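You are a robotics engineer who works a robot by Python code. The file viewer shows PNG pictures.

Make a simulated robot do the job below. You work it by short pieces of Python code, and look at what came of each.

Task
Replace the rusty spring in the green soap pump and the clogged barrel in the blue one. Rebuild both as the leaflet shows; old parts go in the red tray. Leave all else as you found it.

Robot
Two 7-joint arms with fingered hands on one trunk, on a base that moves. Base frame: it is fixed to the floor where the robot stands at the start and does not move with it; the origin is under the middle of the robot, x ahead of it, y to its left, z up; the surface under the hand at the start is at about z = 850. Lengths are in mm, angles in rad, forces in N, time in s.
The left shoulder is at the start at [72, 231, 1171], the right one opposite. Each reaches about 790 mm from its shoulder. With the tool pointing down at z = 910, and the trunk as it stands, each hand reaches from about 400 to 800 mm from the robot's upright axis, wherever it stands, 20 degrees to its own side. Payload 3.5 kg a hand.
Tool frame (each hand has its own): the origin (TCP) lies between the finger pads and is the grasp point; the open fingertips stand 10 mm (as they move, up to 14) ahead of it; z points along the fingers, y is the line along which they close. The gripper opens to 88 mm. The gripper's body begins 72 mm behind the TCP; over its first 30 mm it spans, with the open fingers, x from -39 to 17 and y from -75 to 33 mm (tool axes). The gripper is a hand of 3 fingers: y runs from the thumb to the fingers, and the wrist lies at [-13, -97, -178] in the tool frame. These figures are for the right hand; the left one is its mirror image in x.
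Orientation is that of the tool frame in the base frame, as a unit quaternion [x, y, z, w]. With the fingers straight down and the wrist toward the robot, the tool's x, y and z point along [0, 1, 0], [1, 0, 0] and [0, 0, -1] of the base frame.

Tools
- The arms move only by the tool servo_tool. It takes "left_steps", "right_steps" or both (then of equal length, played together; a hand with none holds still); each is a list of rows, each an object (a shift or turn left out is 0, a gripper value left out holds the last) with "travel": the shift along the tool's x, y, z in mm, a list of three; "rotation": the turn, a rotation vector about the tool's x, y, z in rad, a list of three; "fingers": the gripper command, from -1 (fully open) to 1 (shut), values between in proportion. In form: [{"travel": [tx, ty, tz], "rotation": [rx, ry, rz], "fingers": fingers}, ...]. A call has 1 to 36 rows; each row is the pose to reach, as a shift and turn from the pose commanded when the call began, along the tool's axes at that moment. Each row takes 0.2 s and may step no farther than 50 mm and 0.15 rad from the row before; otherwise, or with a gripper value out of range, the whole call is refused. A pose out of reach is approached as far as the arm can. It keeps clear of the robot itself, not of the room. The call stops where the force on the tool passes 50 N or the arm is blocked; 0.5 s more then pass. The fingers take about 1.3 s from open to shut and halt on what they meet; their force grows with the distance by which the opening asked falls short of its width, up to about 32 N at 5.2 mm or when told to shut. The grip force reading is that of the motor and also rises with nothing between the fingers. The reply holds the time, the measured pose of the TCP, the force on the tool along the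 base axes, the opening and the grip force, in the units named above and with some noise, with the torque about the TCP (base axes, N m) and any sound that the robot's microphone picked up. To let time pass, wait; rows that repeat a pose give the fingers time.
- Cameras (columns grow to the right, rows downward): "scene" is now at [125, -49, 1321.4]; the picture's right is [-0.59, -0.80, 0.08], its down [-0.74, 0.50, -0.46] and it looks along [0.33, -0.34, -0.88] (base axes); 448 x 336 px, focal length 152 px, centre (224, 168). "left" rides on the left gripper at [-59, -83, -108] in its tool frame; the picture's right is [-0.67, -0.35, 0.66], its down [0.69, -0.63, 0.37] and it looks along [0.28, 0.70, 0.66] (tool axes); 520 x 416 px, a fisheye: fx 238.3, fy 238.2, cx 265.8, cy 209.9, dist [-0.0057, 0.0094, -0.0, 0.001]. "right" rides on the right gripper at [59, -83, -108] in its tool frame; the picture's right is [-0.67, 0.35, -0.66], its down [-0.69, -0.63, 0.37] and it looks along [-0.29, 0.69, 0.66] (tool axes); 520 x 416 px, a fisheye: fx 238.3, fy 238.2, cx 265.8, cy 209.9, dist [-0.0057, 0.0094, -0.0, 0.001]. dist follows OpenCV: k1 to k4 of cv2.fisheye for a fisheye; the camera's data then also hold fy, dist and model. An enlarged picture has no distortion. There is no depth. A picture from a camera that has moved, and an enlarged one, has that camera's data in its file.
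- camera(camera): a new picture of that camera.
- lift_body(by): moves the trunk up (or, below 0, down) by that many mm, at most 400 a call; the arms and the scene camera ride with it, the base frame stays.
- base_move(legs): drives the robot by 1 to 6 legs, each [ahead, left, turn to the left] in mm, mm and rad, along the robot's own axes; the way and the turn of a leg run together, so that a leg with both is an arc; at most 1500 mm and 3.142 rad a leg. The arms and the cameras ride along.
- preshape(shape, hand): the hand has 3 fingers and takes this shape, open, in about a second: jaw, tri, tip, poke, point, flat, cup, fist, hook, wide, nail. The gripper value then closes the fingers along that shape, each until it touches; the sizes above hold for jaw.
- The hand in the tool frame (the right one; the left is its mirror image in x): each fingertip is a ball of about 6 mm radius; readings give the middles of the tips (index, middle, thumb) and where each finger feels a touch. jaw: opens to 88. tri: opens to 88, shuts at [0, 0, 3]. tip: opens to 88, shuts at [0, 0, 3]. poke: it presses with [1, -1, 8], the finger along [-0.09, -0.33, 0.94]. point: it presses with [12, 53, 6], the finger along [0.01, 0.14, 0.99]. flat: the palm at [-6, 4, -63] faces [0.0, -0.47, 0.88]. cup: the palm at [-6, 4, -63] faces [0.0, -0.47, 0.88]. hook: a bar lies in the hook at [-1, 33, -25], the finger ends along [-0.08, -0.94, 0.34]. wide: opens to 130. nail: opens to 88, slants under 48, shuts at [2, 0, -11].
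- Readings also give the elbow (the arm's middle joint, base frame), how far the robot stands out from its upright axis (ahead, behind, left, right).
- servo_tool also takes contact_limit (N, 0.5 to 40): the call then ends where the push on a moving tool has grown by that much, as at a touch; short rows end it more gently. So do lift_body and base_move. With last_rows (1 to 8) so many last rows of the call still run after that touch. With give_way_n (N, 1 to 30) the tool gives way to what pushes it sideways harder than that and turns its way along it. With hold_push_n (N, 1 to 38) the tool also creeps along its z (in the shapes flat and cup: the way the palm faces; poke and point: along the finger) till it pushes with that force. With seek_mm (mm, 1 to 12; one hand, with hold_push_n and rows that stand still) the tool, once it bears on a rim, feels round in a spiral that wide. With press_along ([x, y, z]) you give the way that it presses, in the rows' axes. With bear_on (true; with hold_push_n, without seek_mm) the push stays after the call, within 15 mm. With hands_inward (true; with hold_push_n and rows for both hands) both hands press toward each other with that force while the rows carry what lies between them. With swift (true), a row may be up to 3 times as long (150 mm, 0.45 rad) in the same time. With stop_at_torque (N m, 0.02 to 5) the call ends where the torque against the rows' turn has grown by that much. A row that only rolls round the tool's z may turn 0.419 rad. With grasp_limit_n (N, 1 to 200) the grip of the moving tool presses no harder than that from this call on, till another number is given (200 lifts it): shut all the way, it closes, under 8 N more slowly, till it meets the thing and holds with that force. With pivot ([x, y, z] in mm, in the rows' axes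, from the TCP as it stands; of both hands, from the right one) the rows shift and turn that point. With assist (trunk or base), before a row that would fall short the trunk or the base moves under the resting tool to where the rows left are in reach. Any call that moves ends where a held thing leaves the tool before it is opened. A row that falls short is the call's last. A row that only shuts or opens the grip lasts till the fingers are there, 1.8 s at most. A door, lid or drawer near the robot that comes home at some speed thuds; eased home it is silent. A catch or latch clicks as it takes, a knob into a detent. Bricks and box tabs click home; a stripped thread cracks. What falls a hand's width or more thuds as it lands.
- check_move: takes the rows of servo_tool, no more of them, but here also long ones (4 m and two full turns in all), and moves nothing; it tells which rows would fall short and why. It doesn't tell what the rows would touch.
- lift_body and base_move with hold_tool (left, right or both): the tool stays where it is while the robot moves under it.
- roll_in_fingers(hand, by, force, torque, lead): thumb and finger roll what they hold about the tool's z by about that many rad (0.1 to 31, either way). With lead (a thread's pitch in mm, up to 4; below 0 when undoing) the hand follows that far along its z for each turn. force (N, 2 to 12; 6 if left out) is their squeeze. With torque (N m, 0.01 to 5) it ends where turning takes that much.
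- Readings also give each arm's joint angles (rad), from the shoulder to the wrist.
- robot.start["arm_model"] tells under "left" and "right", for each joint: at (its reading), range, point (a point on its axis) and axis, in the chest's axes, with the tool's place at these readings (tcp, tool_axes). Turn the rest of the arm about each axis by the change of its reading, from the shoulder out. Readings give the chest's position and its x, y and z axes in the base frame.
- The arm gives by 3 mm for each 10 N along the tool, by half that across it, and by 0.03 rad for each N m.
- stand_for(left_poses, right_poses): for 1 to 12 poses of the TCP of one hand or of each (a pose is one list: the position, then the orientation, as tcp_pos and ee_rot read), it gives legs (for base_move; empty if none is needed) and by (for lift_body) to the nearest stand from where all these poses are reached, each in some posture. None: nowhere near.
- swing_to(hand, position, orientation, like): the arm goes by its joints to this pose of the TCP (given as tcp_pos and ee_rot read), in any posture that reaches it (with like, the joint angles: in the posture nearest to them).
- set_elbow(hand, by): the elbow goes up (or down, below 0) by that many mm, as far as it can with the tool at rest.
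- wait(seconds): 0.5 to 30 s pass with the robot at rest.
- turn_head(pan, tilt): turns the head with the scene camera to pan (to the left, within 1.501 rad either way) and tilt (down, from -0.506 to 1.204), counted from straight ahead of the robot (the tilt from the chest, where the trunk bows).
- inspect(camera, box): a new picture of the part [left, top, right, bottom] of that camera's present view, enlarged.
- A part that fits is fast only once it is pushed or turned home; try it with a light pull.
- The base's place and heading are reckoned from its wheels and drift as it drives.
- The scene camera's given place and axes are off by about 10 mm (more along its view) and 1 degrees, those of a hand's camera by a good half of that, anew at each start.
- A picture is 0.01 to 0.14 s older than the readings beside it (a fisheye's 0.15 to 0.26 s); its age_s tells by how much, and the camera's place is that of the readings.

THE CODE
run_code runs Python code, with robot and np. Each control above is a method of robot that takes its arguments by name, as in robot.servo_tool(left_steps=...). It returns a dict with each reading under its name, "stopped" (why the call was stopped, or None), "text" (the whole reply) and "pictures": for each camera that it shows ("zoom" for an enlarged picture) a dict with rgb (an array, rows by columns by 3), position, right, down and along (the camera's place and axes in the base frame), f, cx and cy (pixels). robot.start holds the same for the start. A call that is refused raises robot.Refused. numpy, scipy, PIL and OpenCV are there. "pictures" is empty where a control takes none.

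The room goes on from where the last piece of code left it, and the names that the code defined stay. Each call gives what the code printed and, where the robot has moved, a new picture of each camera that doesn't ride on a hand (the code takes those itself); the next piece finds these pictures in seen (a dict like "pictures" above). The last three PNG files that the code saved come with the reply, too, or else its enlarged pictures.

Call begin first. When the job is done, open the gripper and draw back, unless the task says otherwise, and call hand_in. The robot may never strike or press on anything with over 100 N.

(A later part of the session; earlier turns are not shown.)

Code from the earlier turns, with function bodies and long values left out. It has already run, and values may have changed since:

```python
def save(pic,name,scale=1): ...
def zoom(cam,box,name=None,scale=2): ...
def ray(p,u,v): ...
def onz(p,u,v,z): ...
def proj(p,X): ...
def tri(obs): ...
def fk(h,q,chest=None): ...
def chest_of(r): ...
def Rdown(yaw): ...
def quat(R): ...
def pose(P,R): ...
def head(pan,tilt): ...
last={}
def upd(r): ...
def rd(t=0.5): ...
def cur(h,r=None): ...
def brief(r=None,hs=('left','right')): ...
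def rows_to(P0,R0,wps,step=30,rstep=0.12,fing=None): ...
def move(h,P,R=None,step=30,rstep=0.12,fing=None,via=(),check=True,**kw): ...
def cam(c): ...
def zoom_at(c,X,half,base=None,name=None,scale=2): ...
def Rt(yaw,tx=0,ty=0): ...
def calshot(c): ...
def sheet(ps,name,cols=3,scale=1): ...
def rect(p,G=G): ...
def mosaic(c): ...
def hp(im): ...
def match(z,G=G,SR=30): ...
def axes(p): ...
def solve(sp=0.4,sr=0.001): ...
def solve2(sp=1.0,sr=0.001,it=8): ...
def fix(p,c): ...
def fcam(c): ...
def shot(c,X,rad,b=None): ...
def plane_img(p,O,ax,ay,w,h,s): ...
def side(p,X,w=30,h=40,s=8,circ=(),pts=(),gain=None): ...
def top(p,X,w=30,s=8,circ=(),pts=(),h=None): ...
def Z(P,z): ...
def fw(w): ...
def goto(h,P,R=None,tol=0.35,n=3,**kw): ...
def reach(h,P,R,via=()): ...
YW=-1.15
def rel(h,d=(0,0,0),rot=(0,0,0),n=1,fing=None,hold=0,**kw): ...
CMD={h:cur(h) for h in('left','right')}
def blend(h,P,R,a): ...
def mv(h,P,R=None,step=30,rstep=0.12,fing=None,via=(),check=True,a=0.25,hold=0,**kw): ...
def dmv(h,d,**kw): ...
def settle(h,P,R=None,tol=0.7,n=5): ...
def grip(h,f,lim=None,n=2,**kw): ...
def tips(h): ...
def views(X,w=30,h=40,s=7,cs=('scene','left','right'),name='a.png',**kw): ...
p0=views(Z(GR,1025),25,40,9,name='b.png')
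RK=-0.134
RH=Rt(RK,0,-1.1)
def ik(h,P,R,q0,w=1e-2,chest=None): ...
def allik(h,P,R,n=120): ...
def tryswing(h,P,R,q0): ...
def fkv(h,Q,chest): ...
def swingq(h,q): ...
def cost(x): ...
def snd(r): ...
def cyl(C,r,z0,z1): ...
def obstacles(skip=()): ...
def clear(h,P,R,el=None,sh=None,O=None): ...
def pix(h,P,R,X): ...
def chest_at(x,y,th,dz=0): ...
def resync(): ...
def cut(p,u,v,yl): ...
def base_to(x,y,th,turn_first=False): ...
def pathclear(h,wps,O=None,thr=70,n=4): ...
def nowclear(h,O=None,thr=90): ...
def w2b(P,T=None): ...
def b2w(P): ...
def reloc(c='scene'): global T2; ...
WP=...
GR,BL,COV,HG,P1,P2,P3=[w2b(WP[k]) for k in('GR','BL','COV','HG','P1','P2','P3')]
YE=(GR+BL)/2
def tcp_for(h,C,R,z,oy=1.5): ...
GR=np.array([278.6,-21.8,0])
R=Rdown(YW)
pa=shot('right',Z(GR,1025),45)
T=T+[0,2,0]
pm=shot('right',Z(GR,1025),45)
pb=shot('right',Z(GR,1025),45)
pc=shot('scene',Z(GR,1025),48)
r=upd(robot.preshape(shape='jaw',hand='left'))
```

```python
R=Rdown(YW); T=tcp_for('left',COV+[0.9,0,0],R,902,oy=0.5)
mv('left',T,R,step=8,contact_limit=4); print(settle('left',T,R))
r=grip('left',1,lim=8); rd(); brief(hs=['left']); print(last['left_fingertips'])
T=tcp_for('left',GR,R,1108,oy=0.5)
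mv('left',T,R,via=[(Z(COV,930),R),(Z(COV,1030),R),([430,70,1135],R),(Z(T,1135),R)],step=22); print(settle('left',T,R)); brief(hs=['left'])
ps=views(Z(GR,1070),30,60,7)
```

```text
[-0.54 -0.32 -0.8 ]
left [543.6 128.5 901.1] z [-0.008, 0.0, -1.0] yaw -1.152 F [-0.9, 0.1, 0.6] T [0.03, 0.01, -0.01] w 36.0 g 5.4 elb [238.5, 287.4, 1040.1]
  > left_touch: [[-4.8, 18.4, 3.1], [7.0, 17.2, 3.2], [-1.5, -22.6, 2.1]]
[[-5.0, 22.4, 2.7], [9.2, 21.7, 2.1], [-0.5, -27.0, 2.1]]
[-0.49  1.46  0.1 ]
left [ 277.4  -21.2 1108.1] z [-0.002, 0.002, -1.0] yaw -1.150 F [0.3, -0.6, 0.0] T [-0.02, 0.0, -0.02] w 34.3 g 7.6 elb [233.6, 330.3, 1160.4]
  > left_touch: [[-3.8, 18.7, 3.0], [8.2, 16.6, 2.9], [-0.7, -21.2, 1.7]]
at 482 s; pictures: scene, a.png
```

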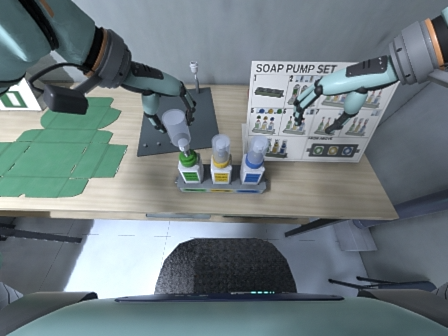

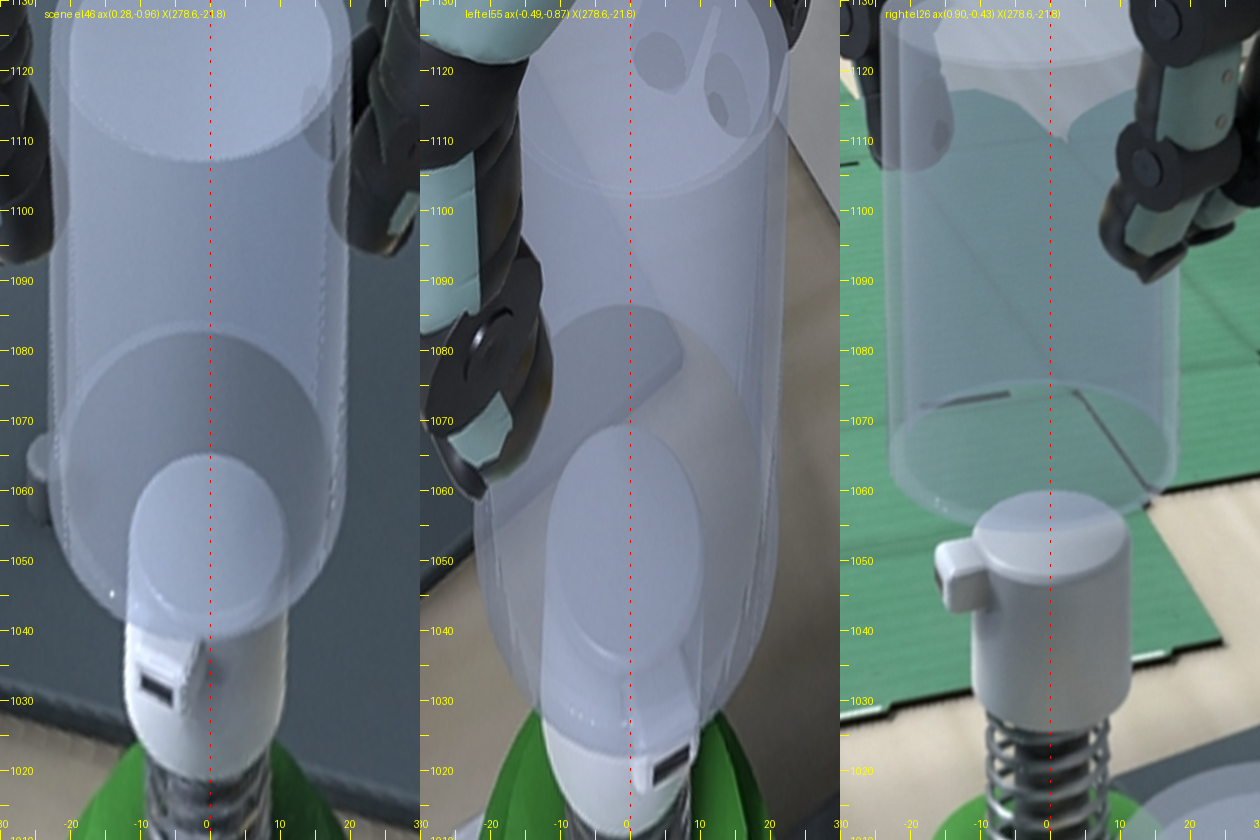

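```python
r=mv('left',[277.9,-22.1,1066],R,step=2,contact_limit=2,a=0); brief(hs=['left'])
if not r['stopped']:
    T=np.array([279.3,-22.1,1056]); mv('left',T,R,step=2,contact_limit=2); print(settle('left',T,R,n=3))
    ps=views(Z(GR,1015),30,45,7,name='b.png')
    r=mv('left',Z(T,1037),R,step=1.2,contact_limit=3,a=0); rd(); brief(hs=['left']); print(snd(r))
ps=views(Z(GR,1015),30,55,7)
```

```text
left [ 277.1  -21.9 1065.6] z [-0.002, 0.002, -1.0] yaw -1.150 F [0.4, -1.2, -1.1] T [0.01, 0.02, 0.01] w 34.3 g 7.6 elb [230.9, 335.2, 1128.1]
  > left_touch: [[-3.6, 18.8, 2.9], [8.5, 17.4, 3.1], [-0.1, -21.9, 1.4]]
[-0.2  1.7  0.7]
STOPPED stopped in row 16 (left hand): the force on the tool changed by as much as was asked; the commanded pose now lies on the row's line, as far along as the tool got
left [ 280.   -22.3 1039.5] z [0.004, -0.001, -1.0] yaw -1.152 F [0.0, -1.1, 0.4] T [0.01, 0.01, 0.0] w 33.9 g 8.6 elb [225.3, 337.4, 1108.3]
  > left_touch: [[-4.6, 18.2, 3.2], [6.6, 17.2, 3.0], [-1.2, -21.5, 2.5]]
[]
at 497 s; pictures: scene, b.png, a.png
```

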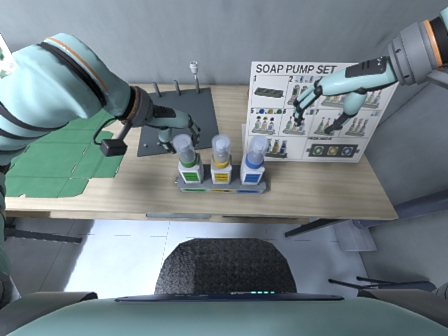

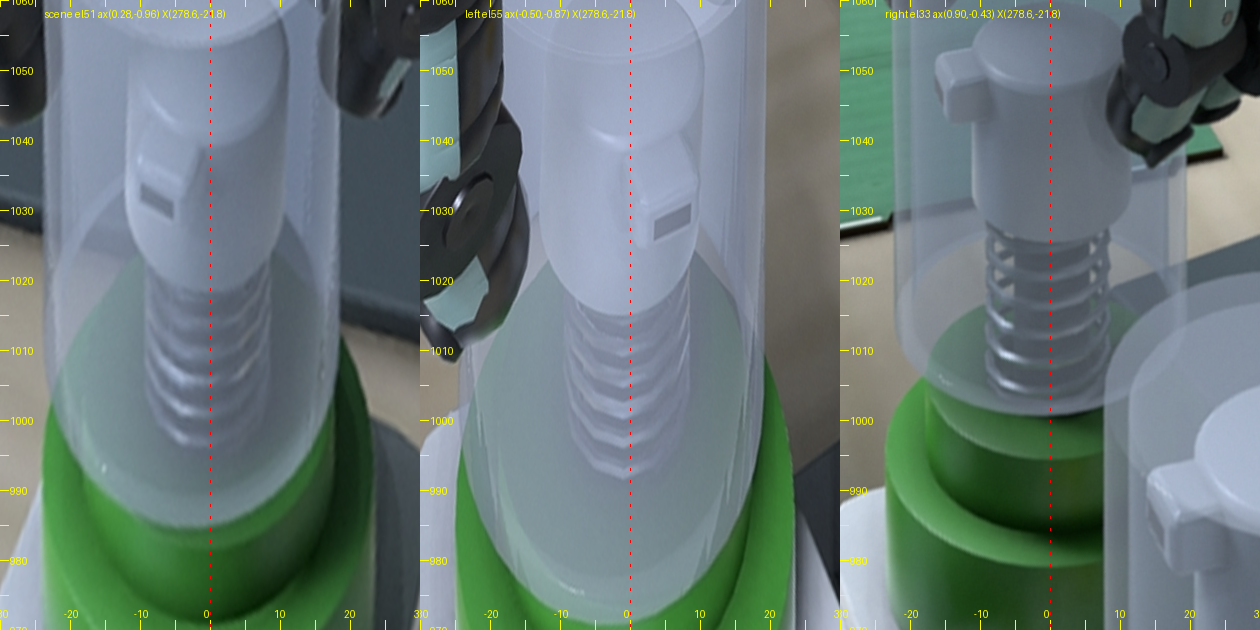

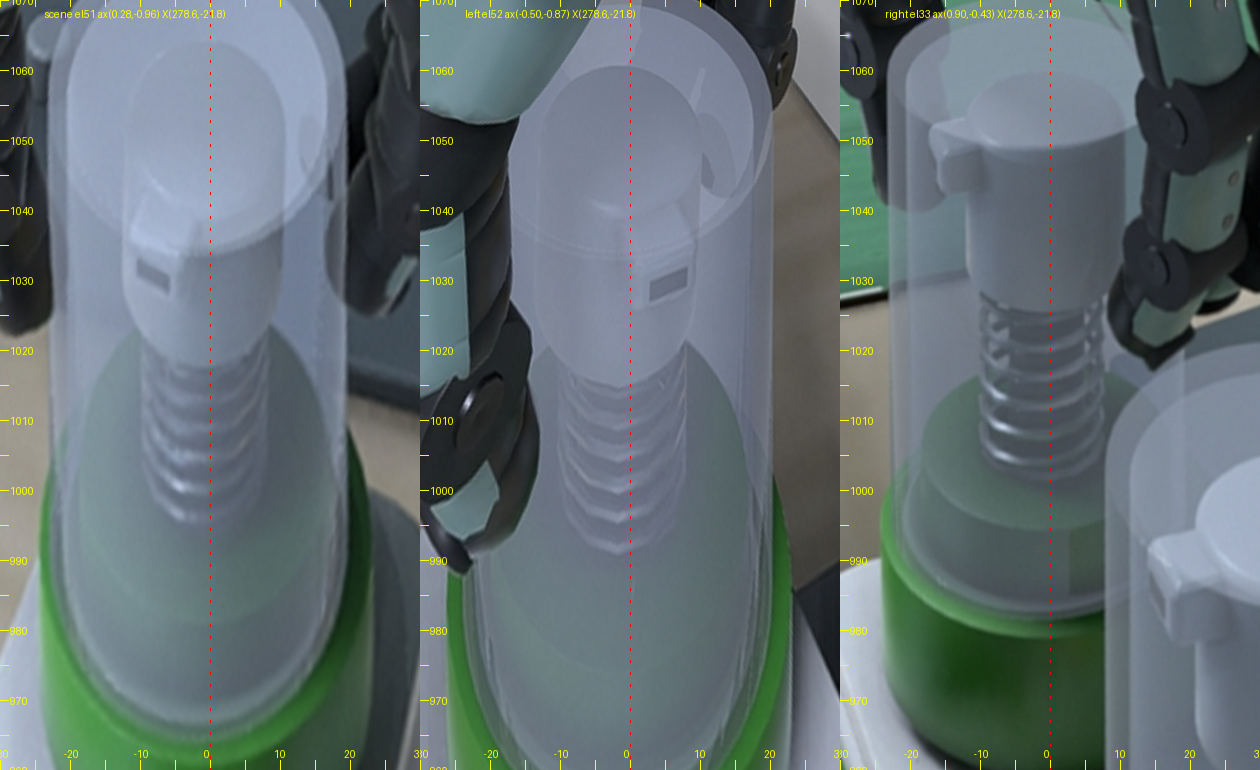

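```python
r=upd(robot.servo_tool(left_steps=[{'fingers':fw(w)} for w in (40,46,52,58,62,62)])); print(snd(r))
CMD['left']=(cur('left')[0],R)
dmv('left',[0,0,60],step=10)
OBSP=np.array([215,-400,1090.]); OBSR=Rdown(1.0)
mv('right',OBSP,OBSR,step=25)
print(reach('left',Z(BL,1040),R,via=[(Z(BL,1100),R)]))
mv('left',Z(BL,1095),R,via=[(Z(YE,1105),R)],step=20); print(settle('left',Z(BL,1095),R)); brief(); print(nowclear('left'),nowclear('right'))
ps=views(Z(BL,1025),30,55,7,circ=[(Z(BL,1059),21),(Z(BL,996),21)])
ps=views(Z(GR,1020),30,60,7,circ=[(Z(GR,1059),21),(Z(GR,996),21)],name='b.png',cs=('scene','right'))
```

```text
[]
every row is in reach
[-0.47  0.22  0.3 ]
left [ 255.6 -194.8 1095.3] z [-0.002, 0.002, -1.0] yaw -1.152 F [-0.2, 0.4, -0.2] T [-0.02, 0.03, -0.01] w 62.9 g 0.0 elb [300.7, 160.6, 1178.3]
right [ 213.  -401.2 1086.9] z [0.002, 0.001, -1.0] yaw 0.999 F [-0.6, -0.2, -0.6] T [-0.01, 0.02, -0.01] w 40.7 g 0.0 elb [-101.9, -590.7, 1293.5]
{'y': (42, 'tip'), 'b': (24, 'tip')} {}
at 508 s; pictures: scene, a.png, b.png
```

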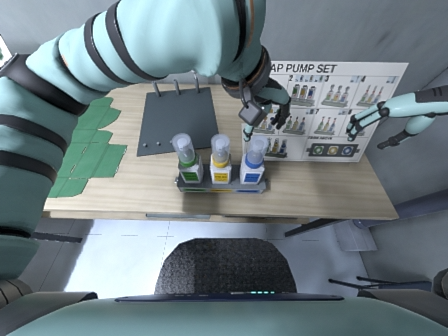

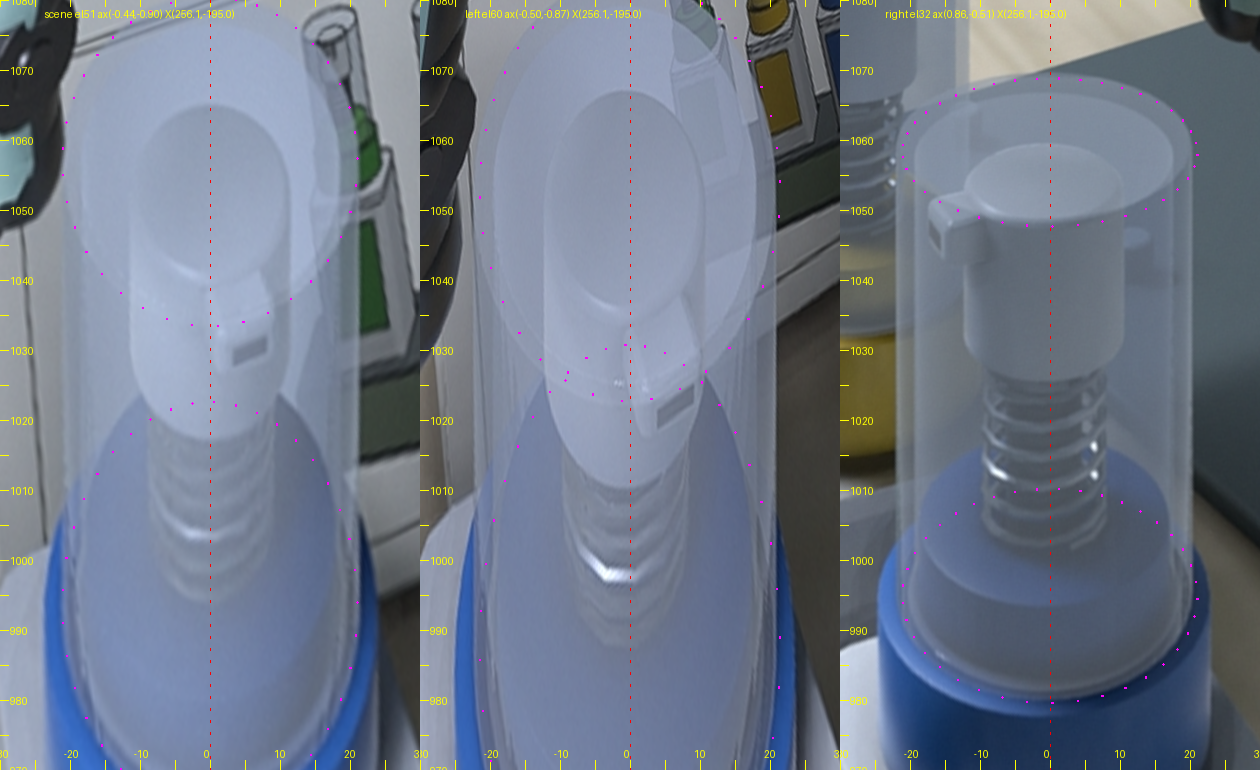

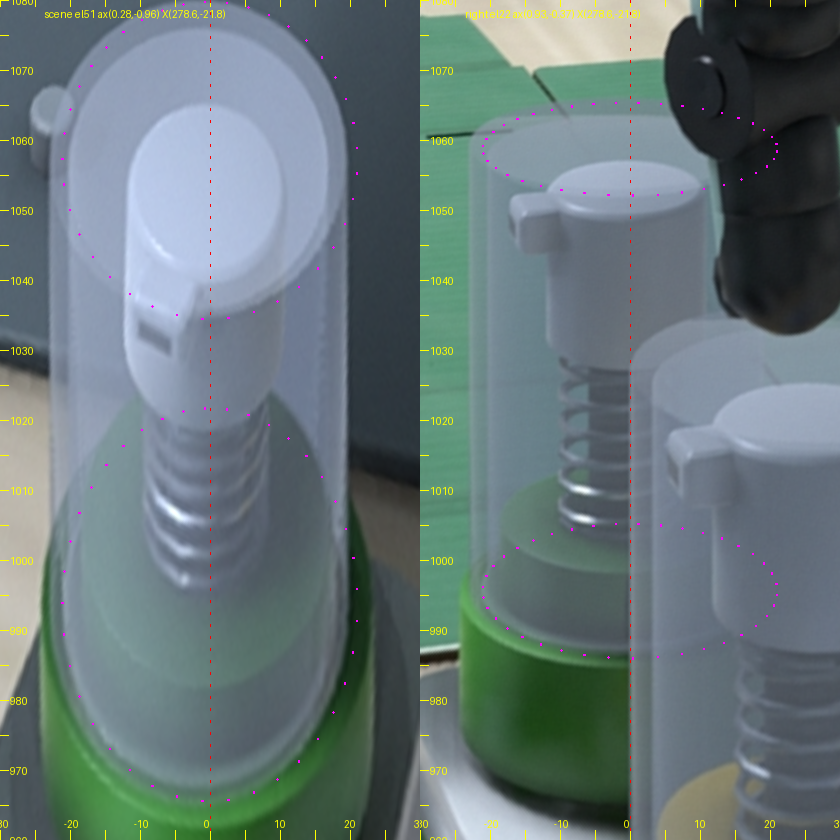

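```python
BL=np.array([255.5,-194.7,0]); T=tcp_for('left',BL,R,1041,oy=0.5)
mv('left',T,R,step=8,contact_limit=4); print(settle('left',T,R)); print(nowclear('left'))
r=grip('left',1,lim=8); rd(); brief(hs=['left']); zg=cur('left')[0][2]
r=mv('left',Z(T,1120)+[-0.5,0,0],R,step=4,contact_limit=3); brief(hs=['left'])
assert not r['stopped']
COV=np.array([545,130,0.])
mv('left',Z(COV,915),R,via=[(Z(T,1135),R),([400,-60,1140],R),(Z(COV,1040),R)],step=25); rd()
r=mv('left',Z(COV,897),step=1.5,contact_limit=2); rd(); brief(hs=['left']); print(zg)
ps=views(Z(COV,890),35,50,6,cs=('scene','left'))
```

```text
[ 1.51  0.16 -0.3 ]
{'g': (66, 'fore'), 'y': (19, 'fing'), 'b': (-3, 'tip')}
left [ 256.3 -195.4 1040.7] z [0.001, -0.004, -1.0] yaw -1.152 F [-0.2, 0.5, 0.3] T [0.02, 0.02, 0.01] w 34.6 g 5.8 elb [297.2, 163.5, 1131.1]
  > left_touch: [[-4.1, 18.1, 2.6], [7.7, 17.7, 2.9], [-0.7, -22.7, 3.0]]
left [ 255.1 -195.9 1120.4] z [0.001, -0.004, -1.0] yaw -1.152 F [-0.2, -0.4, -0.4] T [0.0, -0.01, -0.01] w 34.7 g 5.3 elb [296.7, 158.6, 1196.5]
  > left_touch: [[-5.3, 18.2, 3.3], [7.3, 18.2, 2.7], [-0.2, -22.2, 3.3]]
STOPPED stopped in row 12 (left hand): the force on the tool changed by as much as was asked; the commanded pose now lies on the row's line, as far along as the tool got
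left [544.1 131.2 903.5] z [-0.0, 0.002, -1.0] yaw -1.150 F [0.0, -0.3, 0.6] T [-0.03, 0.0, 0.0] w 33.8 g 7.8 elb [236.0, 286.6, 1039.8]
  > left_touch: [[-4.4, 19.1, 4.1], [7.0, 18.0, 2.8], [-1.2, -22.3, 2.5]]
1040.7
at 533 s; pictures: scene, a.png
```

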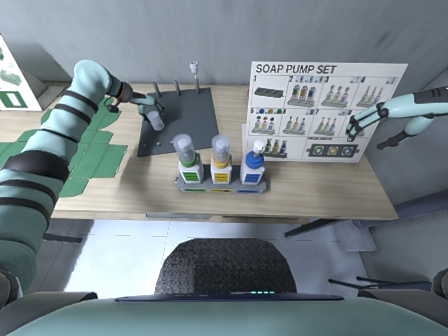

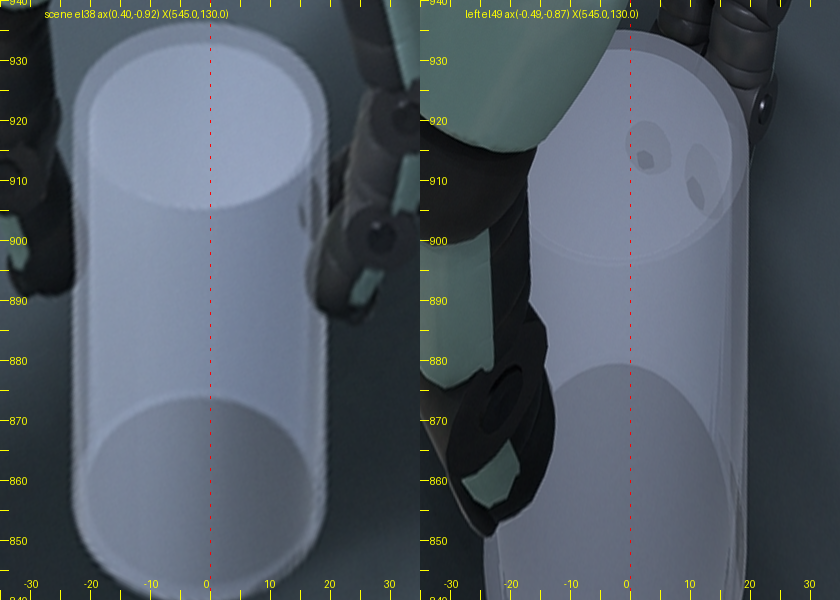

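```python
def release(h,w,start=16):
    ws=list(np.linspace(start,w,5))+[w]
    r=upd(robot.servo_tool(**{h+'_steps':[{'fingers':fw(x)} for x in ws]})); CMD[h]=(cur(h)[0],CMD[h][1]); 
    if snd(r): print(snd(r))
CMD['left']=(CMD['left'][0],R)
release('left',62,40); WP['COV']=b2w(np.array([545,131.5,0]))
dmv('left',[0,0,60],step=12)
mv('left',[400,0,1130],R,via=[([500,100,1080],R)],step=25,fing=fw(44))
for ty in (1.1,0.9,1.25):
    RHr=Rt(RK,0,ty); PHr=Z(BL,942); prer=PHr-85*RHr[:,2]
    W=[([235,-380,1060],Rt(0.5,0,0.5)),(prer,RHr),(PHr,RHr)]
    print(ty,reach('right',PHr,RHr,via=W[:2]),pathclear('right',W))
print(last['right_joint angles'])
```

```text
1.1 right hand would fall short: row 7 (row 7: joint 4, 5 at its end (1 is at the shoulder); short by 85.0 mm and 0.0 rad; another posture of the arm reaches the last pose; with assist the robot looks for a place from which the rows are in reach) {'b': (-8, 'tip', [253.0, -213.0, 952.0]), 'y': (44, 'tip', [256.0, -195.0, 942.0])}
0.9 right hand would fall short: row 6, 7 (row 6: joint 4 at its end (1 is at the shoulder); short by 30.0 mm and 0.157 rad; the last pose is in reach with the trunk moved by 50.0 mm; with assist the robot looks for a place from which the rows are in reach) {'b': (-7, 'tip', [253.0, -211.0, 955.0]), 'y': (44, 'tip', [256.0, -195.0, 942.0])}
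1.25 right hand would fall short: row 5, 6, 7, 8 (row 5: joint 5 at its end (1 is at the shoulder); short by 6.0 mm and 0.052 rad; another posture of the arm reaches the last pose; with assist the robot looks for a place from which the rows are in reach) {'b': (-9, 'tip', [253.0, -215.0, 949.0]), 'y': (44, 'tip', [256.0, -195.0, 942.0]), 'table': (62, 'body', [256.0, -195.0, 942.0])}
[0.946, 2.133, -0.654, 2.264, 2.772, -1.058, -0.443]
at 539 s; pictures: scene
```

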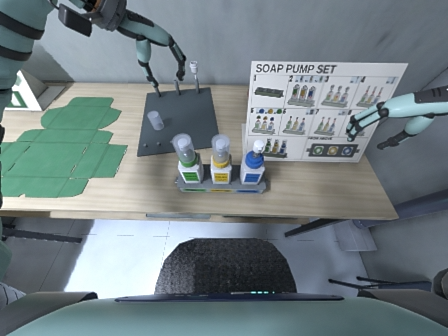

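```python
WP['BL']=b2w(BL); WP['GR']=b2w(GR)
r=upd(robot.base_move(legs=[[0,0,-0.16]])); rd(1.0); resync(); print(last['robot x, y, heading'])
head(0.12,0.9); reloc()
GR,BL,COV,P1,P2,P3=[w2b(WP[k]) for k in('GR','BL','COV','P1','P2','P3')]; YE=(GR+BL)/2; print(BL)
r=upd(robot.set_elbow(hand='right',by=-120)); resync(); brief(); print(last['right_joint angles'])
for ty in (1.1,0.9):
    RHr=Rt(RK,0,ty); PHr=Z(BL,942); prer=PHr-85*RHr[:,2]
    W=[([235,-380,1040],Rt(0.5,0,0.5)),(prer,RHr),(PHr,RHr)]
    print(ty,reach('right',PHr,RHr,via=W[:2]),pathclear('right',W))
save(fcam('right'),'a.png',1)
```

```text
[-100.2, -81.9, -0.255]
reloc [0.2579, 0.3856, 0.0018, 0.2254] n 251 med 0.08
[ 255.54 -195.12    0.  ]
left [ 405.5  -82.2 1130.7] z [0.001, 0.004, -1.0] yaw -1.312 F [0.1, -1.0, -0.1] T [-0.02, -0.02, -0.01] w 44.6 g 0.1 elb [309.7, 244.0, 1154.5]
right [ 158.2 -446.6 1088.1] z [0.003, 0.001, -1.0] yaw 0.839 F [-0.6, 0.1, -0.9] T [-0.02, 0.01, 0.03] w 40.7 g 0.1 elb [-167.3, -607.9, 1202.8]
[2.899, 2.131, -2.45, 2.264, 2.489, -1.401, -0.056]
1.1 every row is in reach {'b': (-8, 'tip', [253.0, -214.0, 952.0]), 'y': (44, 'tip', [256.0, -195.0, 942.0])}
0.9 every row is in reach {'b': (-7, 'tip', [253.0, -212.0, 955.0]), 'y': (44, 'tip', [256.0, -195.0, 942.0])}
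at 548 s; pictures: scene, a.png
```

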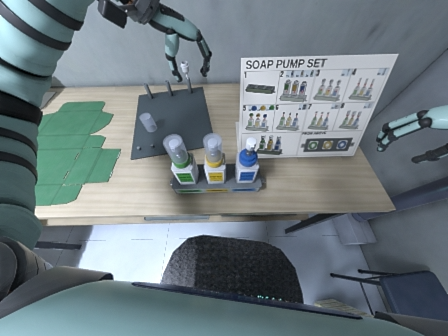

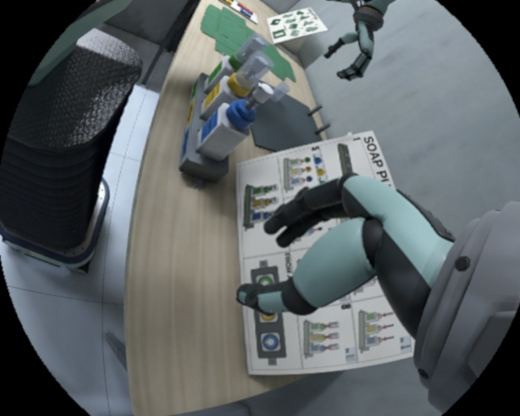

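```python
RHr=Rt(RK,0,1.05); PHr=Z(BL,942); prer=PHr-85*RHr[:,2]
mv('right',[235,-380,1040],Rt(0.5,0,0.5),step=20,rstep=0.08,fing=-1); brief(hs=['right']); print(last['right_joint angles'],nowclear('right'))
mv('right',prer,RHr,step=20,rstep=0.08); rd(); brief(hs=['right']); print(last['right_joint angles'],nowclear('right'))
print(reach('right',PHr,RHr))
ps=views(Z(BL,1000),45,75,5,circ=[(Z(BL,1053),11),(Z(BL,996),23.5)])
```

```text
right [ 235.9 -379.8 1037.9] z [-0.231, 0.417, -0.879] yaw 0.504 F [0.0, -0.1, 0.0] T [0.0, 0.01, -0.01] w 85.5 g 0.1 elb [-61.3, -601.4, 1285.6]
[2.215, 1.637, -2.19, 2.103, 2.78, -0.766, -0.164] {}
right [ 243.1 -267.5  985.2] z [0.114, 0.859, -0.5] yaw -0.133 F [0.2, 0.0, 0.0] T [-0.03, 0.02, 0.0] w 85.5 g 0.0 elb [-13.5, -610.7, 1222.4]
[1.703, 1.489, -2.005, 2.475, 2.417, 0.41, 0.065] {'b': (33, 'tip')}
every row is in reach
at 553 s; pictures: scene, a.png
```

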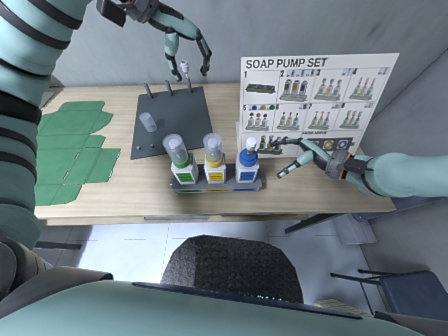

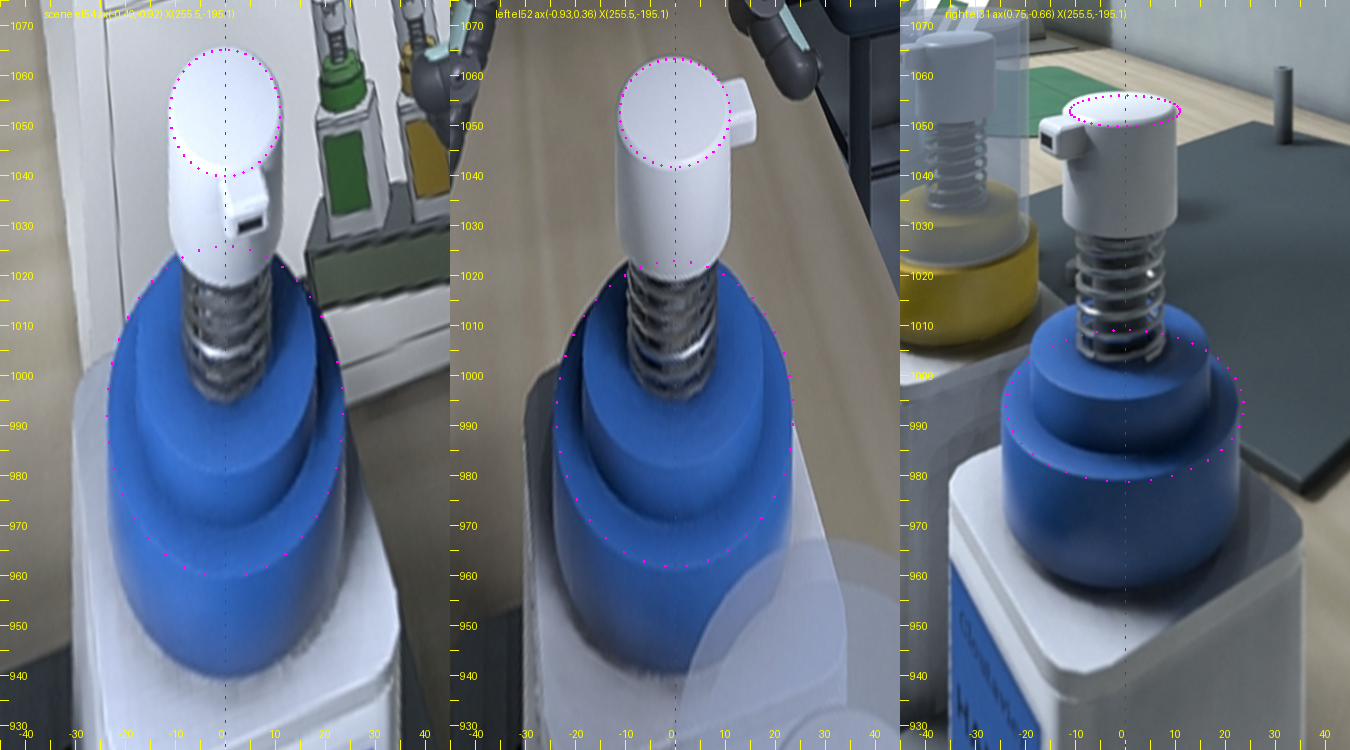

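```python
PHr=Z(BL,940)-9*RHr[:,2]
mv('right',PHr,RHr,step=10,contact_limit=4); print(settle('right',PHr,RHr))
r=grip('right',1,lim=20); rd(1.0); brief(hs=['right']); print(last['right_fingertips'],last['right_joint angles'])
YB=-1.25; R=Rdown(YB)
mv('left',Z(BL,1085),R,via=[([320,-150,1125],R),(Z(BL,1110),R)],step=20,fing=fw(42)); print(settle('left',Z(BL,1085),R)); brief(); print(nowclear('left'))
ps=views(Z(BL,1035),30,45,8,circ=[(Z(BL,1053),11)])
```

```text
[ 0.71 -0.05  0.22]
right [ 255.2 -202.7  944.6] z [0.122, 0.861, -0.493] yaw -0.139 F [0.3, 0.0, 0.4] T [0.0, -0.02, 0.05] w 67.2 g 19.9 elb [77.7, -575.3, 1186.3]
  > right_touch: [[8.6, 27.8, -26.9], [-10.2, 27.8, 3.0], [0.5, -29.0, 3.4]]
[[3.9, 31.6, 5.1], [-9.9, 31.0, 3.2], [-0.8, -31.2, 3.9]] [1.635, 1.15, -2.007, 2.428, 2.417, 0.768, -0.112]
[-0.34  0.42  0.  ]
left [ 255.2 -194.7 1085. ] z [0.0, -0.002, -1.0] yaw -1.251 F [0.1, -0.7, 0.2] T [0.0, 0.01, -0.03] w 42.4 g 0.0 elb [335.1, 156.0, 1167.9]
right [ 255.8 -204.2  944.3] z [0.124, 0.86, -0.495] yaw -0.140 F [0.8, -0.6, -0.5] T [-0.03, -0.05, 0.02] w 59.5 g 20.9 elb [77.6, -574.9, 1185.6]
  > right_touch: [[4.9, 26.5, 4.5], [-9.7, 26.6, 3.0], [-0.1, -29.7, 2.7]]
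{'y': (34, 'tip'), 'b': (14, 'tip')}
at 571 s; pictures: scene, a.png
```

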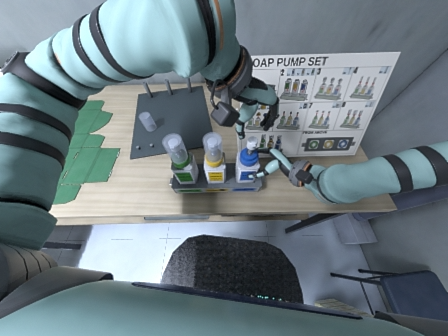

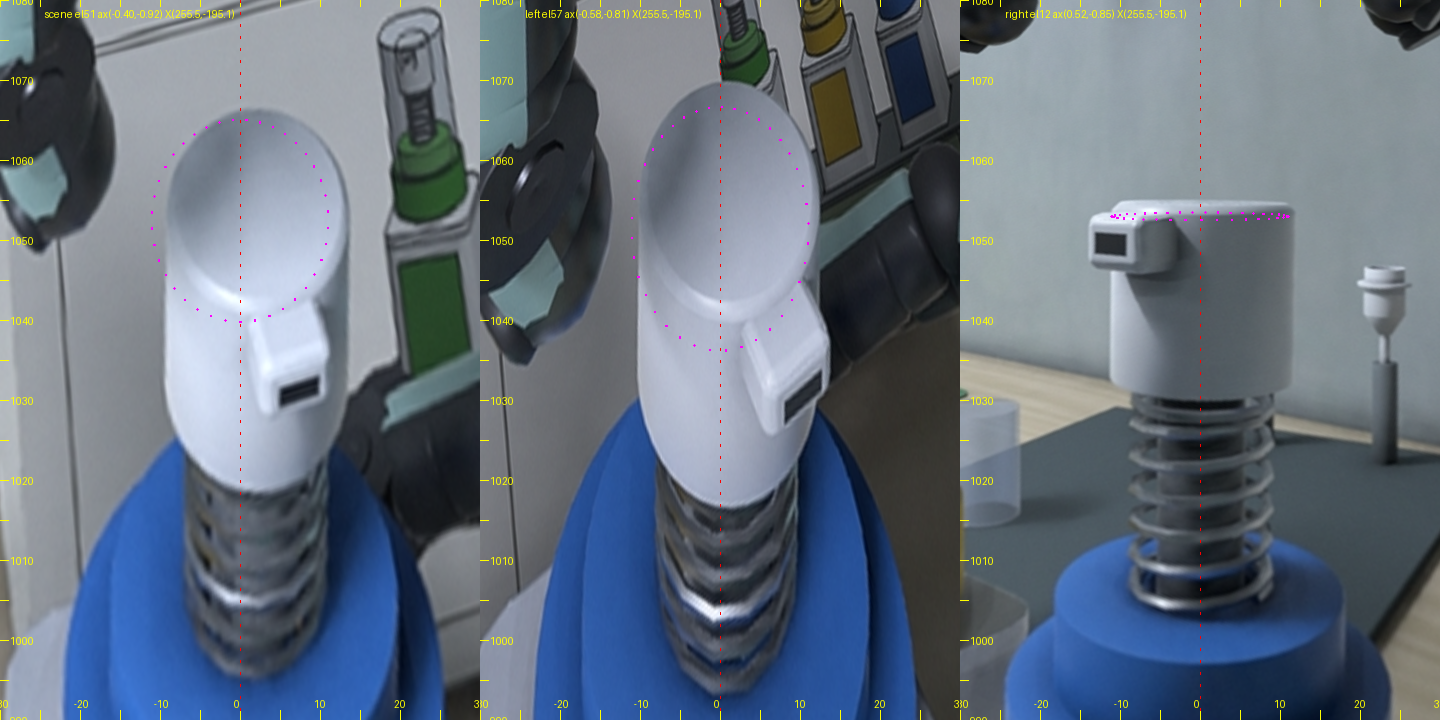

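```python
C=np.array([255.3,-196.8,0]); T=tcp_for('left',C,R,1046)
mv('left',T,R,step=6,contact_limit=4); print(settle('left',T,R))
r=grip('left',1,lim=11); rd(); brief(hs=['left']); print(last['left_fingertips'])
r=dmv('left',[0,0,15],step=3,a=0,check=False,hold=2,contact_limit=5); print(r['left_tcp_pos'],r.get('left_mean force'),r['left_grip_width'])
for i in range(11):
    r=dmv('left',[0,0,2],a=0,check=False,hold=1); print(r['left_tcp_pos'],r['left_ft_force'],r['left_grip_width'],r['left_fingertips'],r['right_tcp_pos'],snd(r))
    if r['stopped'] or r['left_ft_force'][2]<-13 or snd(r): break
rd(1.0); print(snd(last),last['left_fingertips'])
ps=views(Z(BL,1050),30,45,8)
```

```text
[-0.92  0.54 -1.1 ]
left [ 253.8 -198.  1044.9] z [-0.001, 0.006, -1.0] yaw -1.245 F [-0.3, 0.0, 0.5] T [-0.01, 0.02, 0.01] w 16.8 g 8.0 elb [333.9, 157.0, 1144.7]
  > left_touch: [[-4.4, 10.2, 2.6], [7.7, 9.5, 3.0], [0.6, -11.7, 1.4]]
  > right_touch: [[4.4, 26.8, 5.6], [-8.6, 26.4, 2.7], [-0.1, -28.5, 3.0]]
[[-4.7, 13.7, 3.1], [8.9, 12.7, 3.0], [-0.1, -16.0, 1.7]]
[254.2, -197.8, 1060.2] [-0.2, -0.23, -0.32] 16.9
[254.0, -199.3, 1062.6] [-0.2, 0.0, -0.9] 16.9 [[-4.7, 13.7, 3.1], [8.9, 12.7, 3.0], [-0.1, -16.0, 1.7]] [255.8, -204.2, 944.2] []
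[253.7, -198.5, 1064.4] [0.2, 0.5, -1.4] 16.8 [[-4.7, 13.7, 3.1], [8.9, 12.7, 3.0], [-0.1, -16.0, 1.7]] [255.7, -204.4, 944.6] []
[253.4, -198.6, 1065.8] [0.4, -0.4, -3.5] 16.0 [[-4.7, 13.7, 3.1], [10.7, 12.4, 3.1], [-0.1, -15.3, 2.1]] [254.3, -204.6, 944.9] []
[253.8, -198.6, 1067.0] [1.2, -0.4, -6.7] 15.7 [[-4.7, 13.7, 3.1], [10.7, 12.4, 3.1], [-0.1, -15.3, 2.1]] [254.3, -205.0, 945.1] []
[254.4, -197.7, 1067.7] [0.3, 0.1, -8.3] 15.6 [[-4.7, 13.7, 3.1], [10.7, 12.4, 3.1], [-0.1, -15.3, 2.1]] [255.7, -204.7, 947.2] []
[254.1, -198.0, 1071.8] [1.4, 0.4, -8.8] 15.3 [[-4.7, 13.7, 3.1], [10.7, 12.4, 3.1], [-0.1, -15.3, 2.1]] [255.7, -204.7, 947.4] []
[254.8, -199.4, 1076.7] [0.2, 0.2, 0.4] 16.6 [[-5.2, 13.2, 3.4], [8.8, 11.6, 2.4], [-0.1, -15.3, 2.1]] [255.6, -202.9, 944.5] ['heard: pop']
[] [[-5.2, 13.2, 3.4], [9.4, 11.7, 2.5], [0.1, -16.0, 2.5]]
at 588 s; pictures: scene, a.png
```

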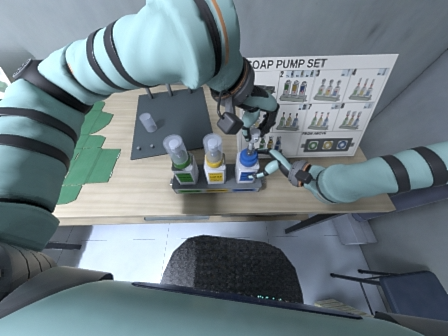

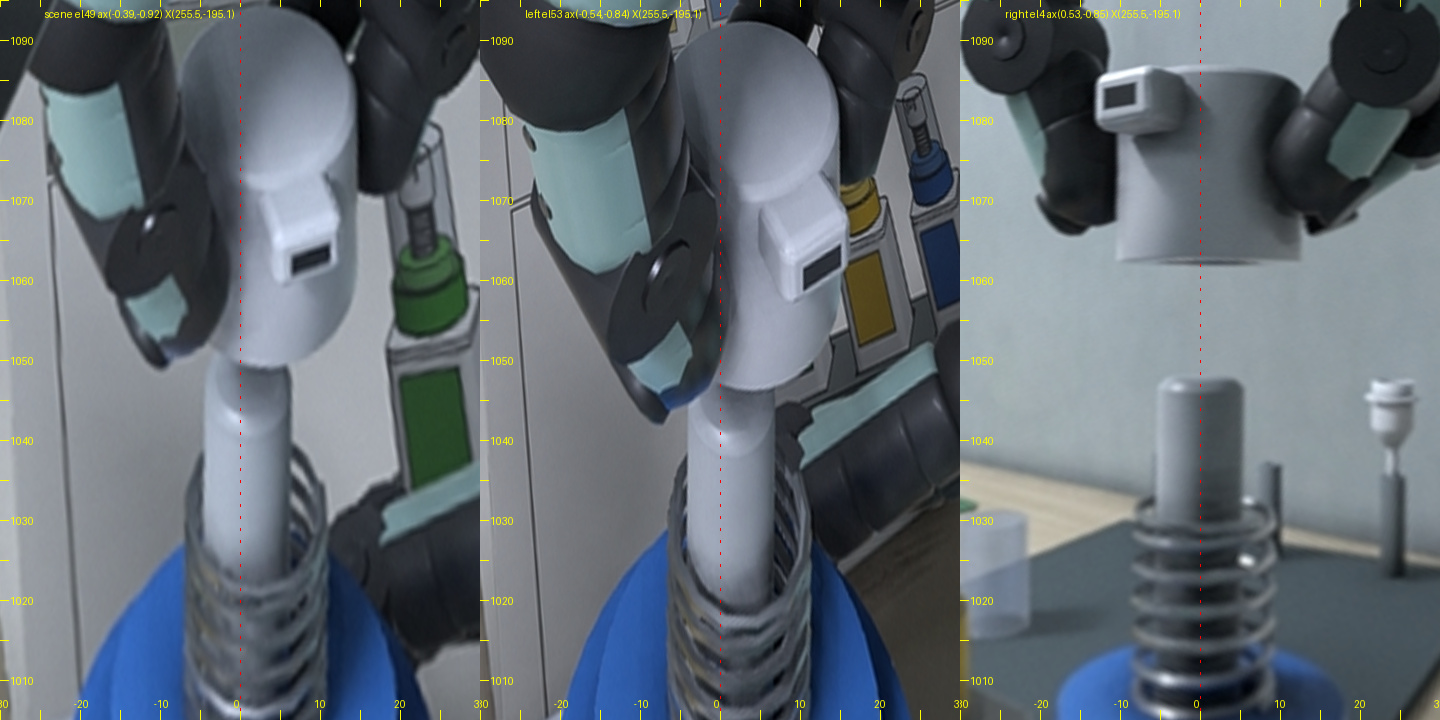

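```python
HB=np.array([520,30,0.]); CMD['left']=(CMD['left'][0],R)
W=[(Z(BL,1115),R),([380,-70,1130],R),(Z(HB,1030),R),(Z(HB,885),R)]
print(pathclear('left',W))
mv('left',*W[-1],via=W[:-1],step=25); rd()
r=mv('left',Z(HB,865),step=1.5,contact_limit=2); rd(); brief(hs=['left']); print(nowclear('left'))
ps=views(Z(HB,870),30,30,8,cs=('scene','left'),name='b.png')
assert r['stopped'] and last['left_tcp_pos'][2]<875
CMD['left']=(CMD['left'][0],R); release('left',42,20)
dmv('left',[0,0,45],step=8); rd()
ps=views(Z(HB,870),30,30,8,cs=('scene','left'),circ=[(Z(HB,879),11)])
```

```text
{'y': (36, 'tip', [255.0, -198.0, 1085.0]), 'b': (14, 'tip', [255.0, -198.0, 1085.0]), 'table': (20, 'tip', [520.0, 30.0, 885.0])}
STOPPED stopped in row 11 (left hand): the force on the tool changed by as much as was asked; the commanded pose now lies on the row's line, as far along as the tool got
left [520.2  30.  872.2] z [-0.001, -0.004, -1.0] yaw -1.249 F [0.1, 0.1, 1.0] T [0.02, 0.01, -0.01] w 16.6 g 7.7 elb [257.0, 273.4, 1005.6]
  > left_touch: [[-3.4, 9.9, 2.9], [7.4, 8.1, 2.5], [-0.8, -12.3, 3.1]]
  > right_touch: [[5.3, 27.0, 4.5], [-8.7, 27.6, 2.5], [0.2, -29.3, 2.7]]
{'table': (7, 'tip')}
at 603 s; pictures: scene, b.png, a.png
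```

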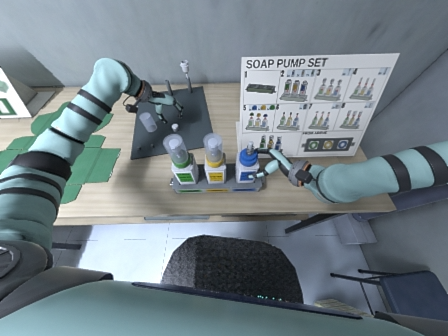

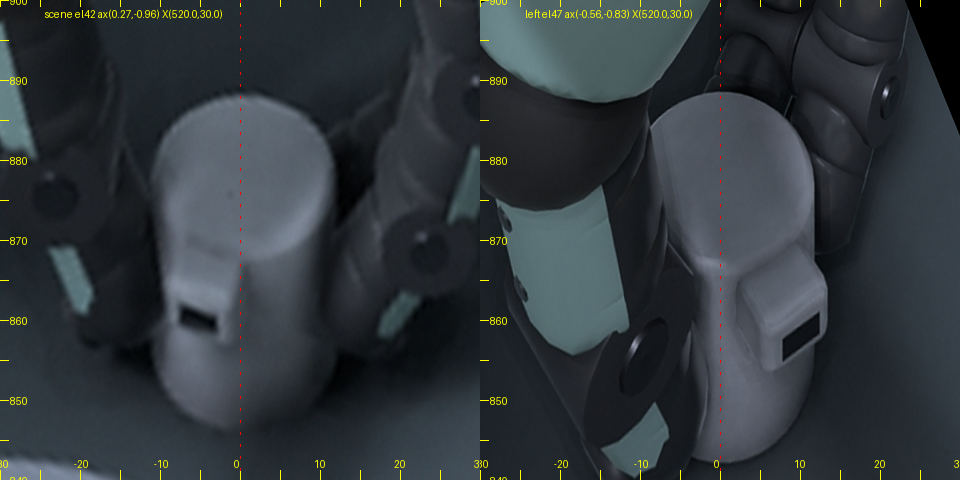

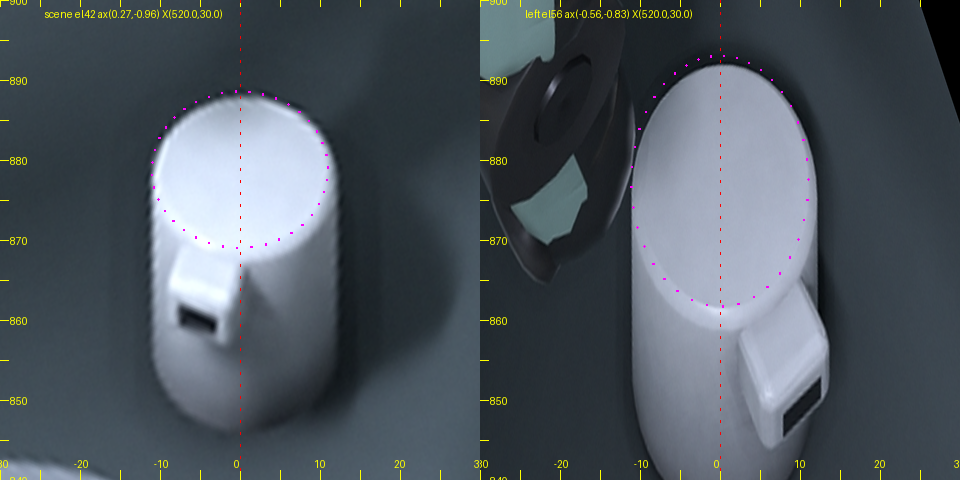

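```python
WP['HB']=b2w(np.array([519.7,29.4,0]))
R=Rdown(YW)
mv('left',Z(BL,1075),R,via=[(Z(HB,1030),R),([380,-70,1130],R),(Z(BL,1115),R)],step=25,fing=fw(36)); print(settle('left',Z(BL,1075),R)); brief()
ps=views(Z(BL,1025),25,35,9,circ=[(Z(BL,1030),8.7)])
```

```text
[ 0.86 -0.18  0.2 ]
left [ 256.4 -195.3 1075.2] z [0.002, -0.002, -1.0] yaw -1.148 F [0.1, -0.5, 0.6] T [0.0, 0.03, 0.0] w 36.1 g 0.1 elb [330.9, 154.1, 1173.3]
right [ 255.2 -202.9  943. ] z [0.112, 0.861, -0.497] yaw -0.129 F [0.5, 0.3, -1.2] T [0.0, -0.08, -0.03] w 59.7 g 20.0 elb [76.4, -576.0, 1187.7]
  > right_touch: [[5.4, 26.5, 4.7], [-8.9, 28.1, 3.3], [0.6, -28.7, 3.0]]
at 613 s; pictures: scene, a.png
```

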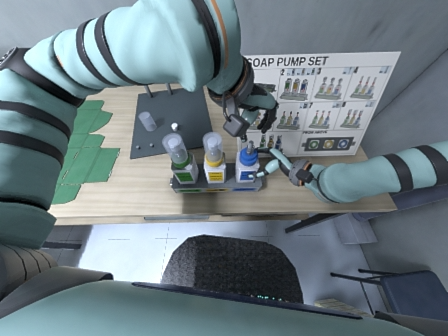

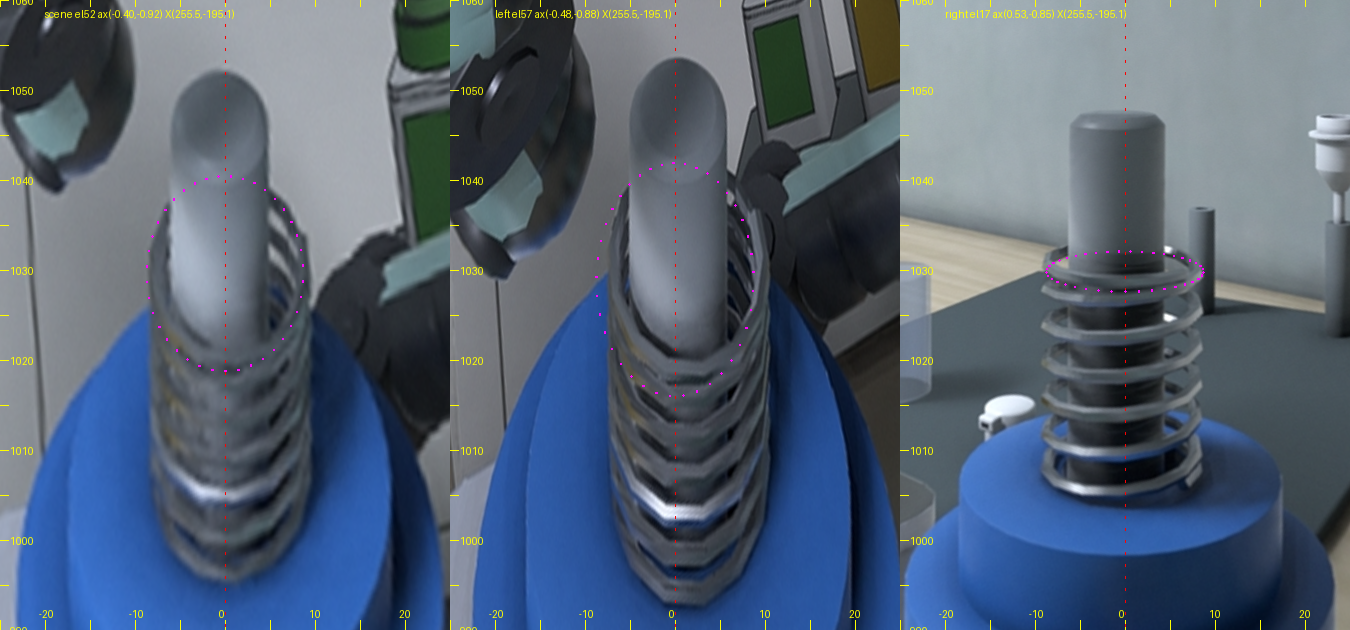

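```python
C=np.array([255.2,-195.8,0]); T=tcp_for('left',C,R,1027)
mv('left',T,R,step=6,contact_limit=4); print(settle('left',T,R)); print(nowclear('left'))
r=grip('left',1,lim=5.5); rd(); brief(hs=['left']); print(last['left_fingertips']); zg=cur('left')[0][2]
r=dmv('left',[0,0,50],step=3,a=0,check=False,contact_limit=3); assert not r['stopped']
T=tcp_for('left',P1,R,900,oy=2.3)
W=[(Z(BL,1115),R),([370,-60,1130],R),(Z(P1,1040),R),(T,R)]
mv('left',*W[-1],via=W[:-1],step=25); print(settle('left',T,R)); brief(hs=['left']); print(zg)
ps=views(Z(P1,882),25,35,9,cs=('scene','left'))
```

```text
[ 0.   -0.52 -0.4 ]
{'g': (58, 'fore'), 'y': (18, 'fing'), 'b': (-4, 'tip')}
left [ 256.  -198.7 1027.1] z [0.002, -0.002, -1.0] yaw -1.148 F [-0.6, -1.1, 1.1] T [0.01, -0.01, 0.02] w 12.3 g 3.6 elb [332.9, 155.5, 1133.7]
  > left_touch: [[-2.1, 6.8, 3.2], [8.4, 5.2, 4.4], [0.8, -11.6, 3.6]]
  > right_touch: [[6.3, 27.3, 5.0], [-8.8, 26.3, 3.8], [1.5, -28.7, 2.9]]
[[-4.0, 9.6, 2.8], [9.1, 9.4, 3.7], [-1.1, -14.3, 1.4]]
[-0.09 -1.09 -1.  ]
left [443.2 164.6 899. ] z [-0.002, 0.002, -1.0] yaw -1.148 F [0.6, -0.5, -0.2] T [0.01, 0.06, 0.01] w 10.8 g 3.3 elb [157.2, 378.8, 1023.7]
  > left_touch: [[-1.7, 5.6, 2.5], [8.7, 4.4, 4.9], [0.8, -10.6, 2.8]]
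  > right_touch: [[5.1, 26.2, 4.7], [-8.9, 26.6, 3.6], [-0.2, -29.4, 2.6]]
1027.1
at 636 s; pictures: scene, a.png
```

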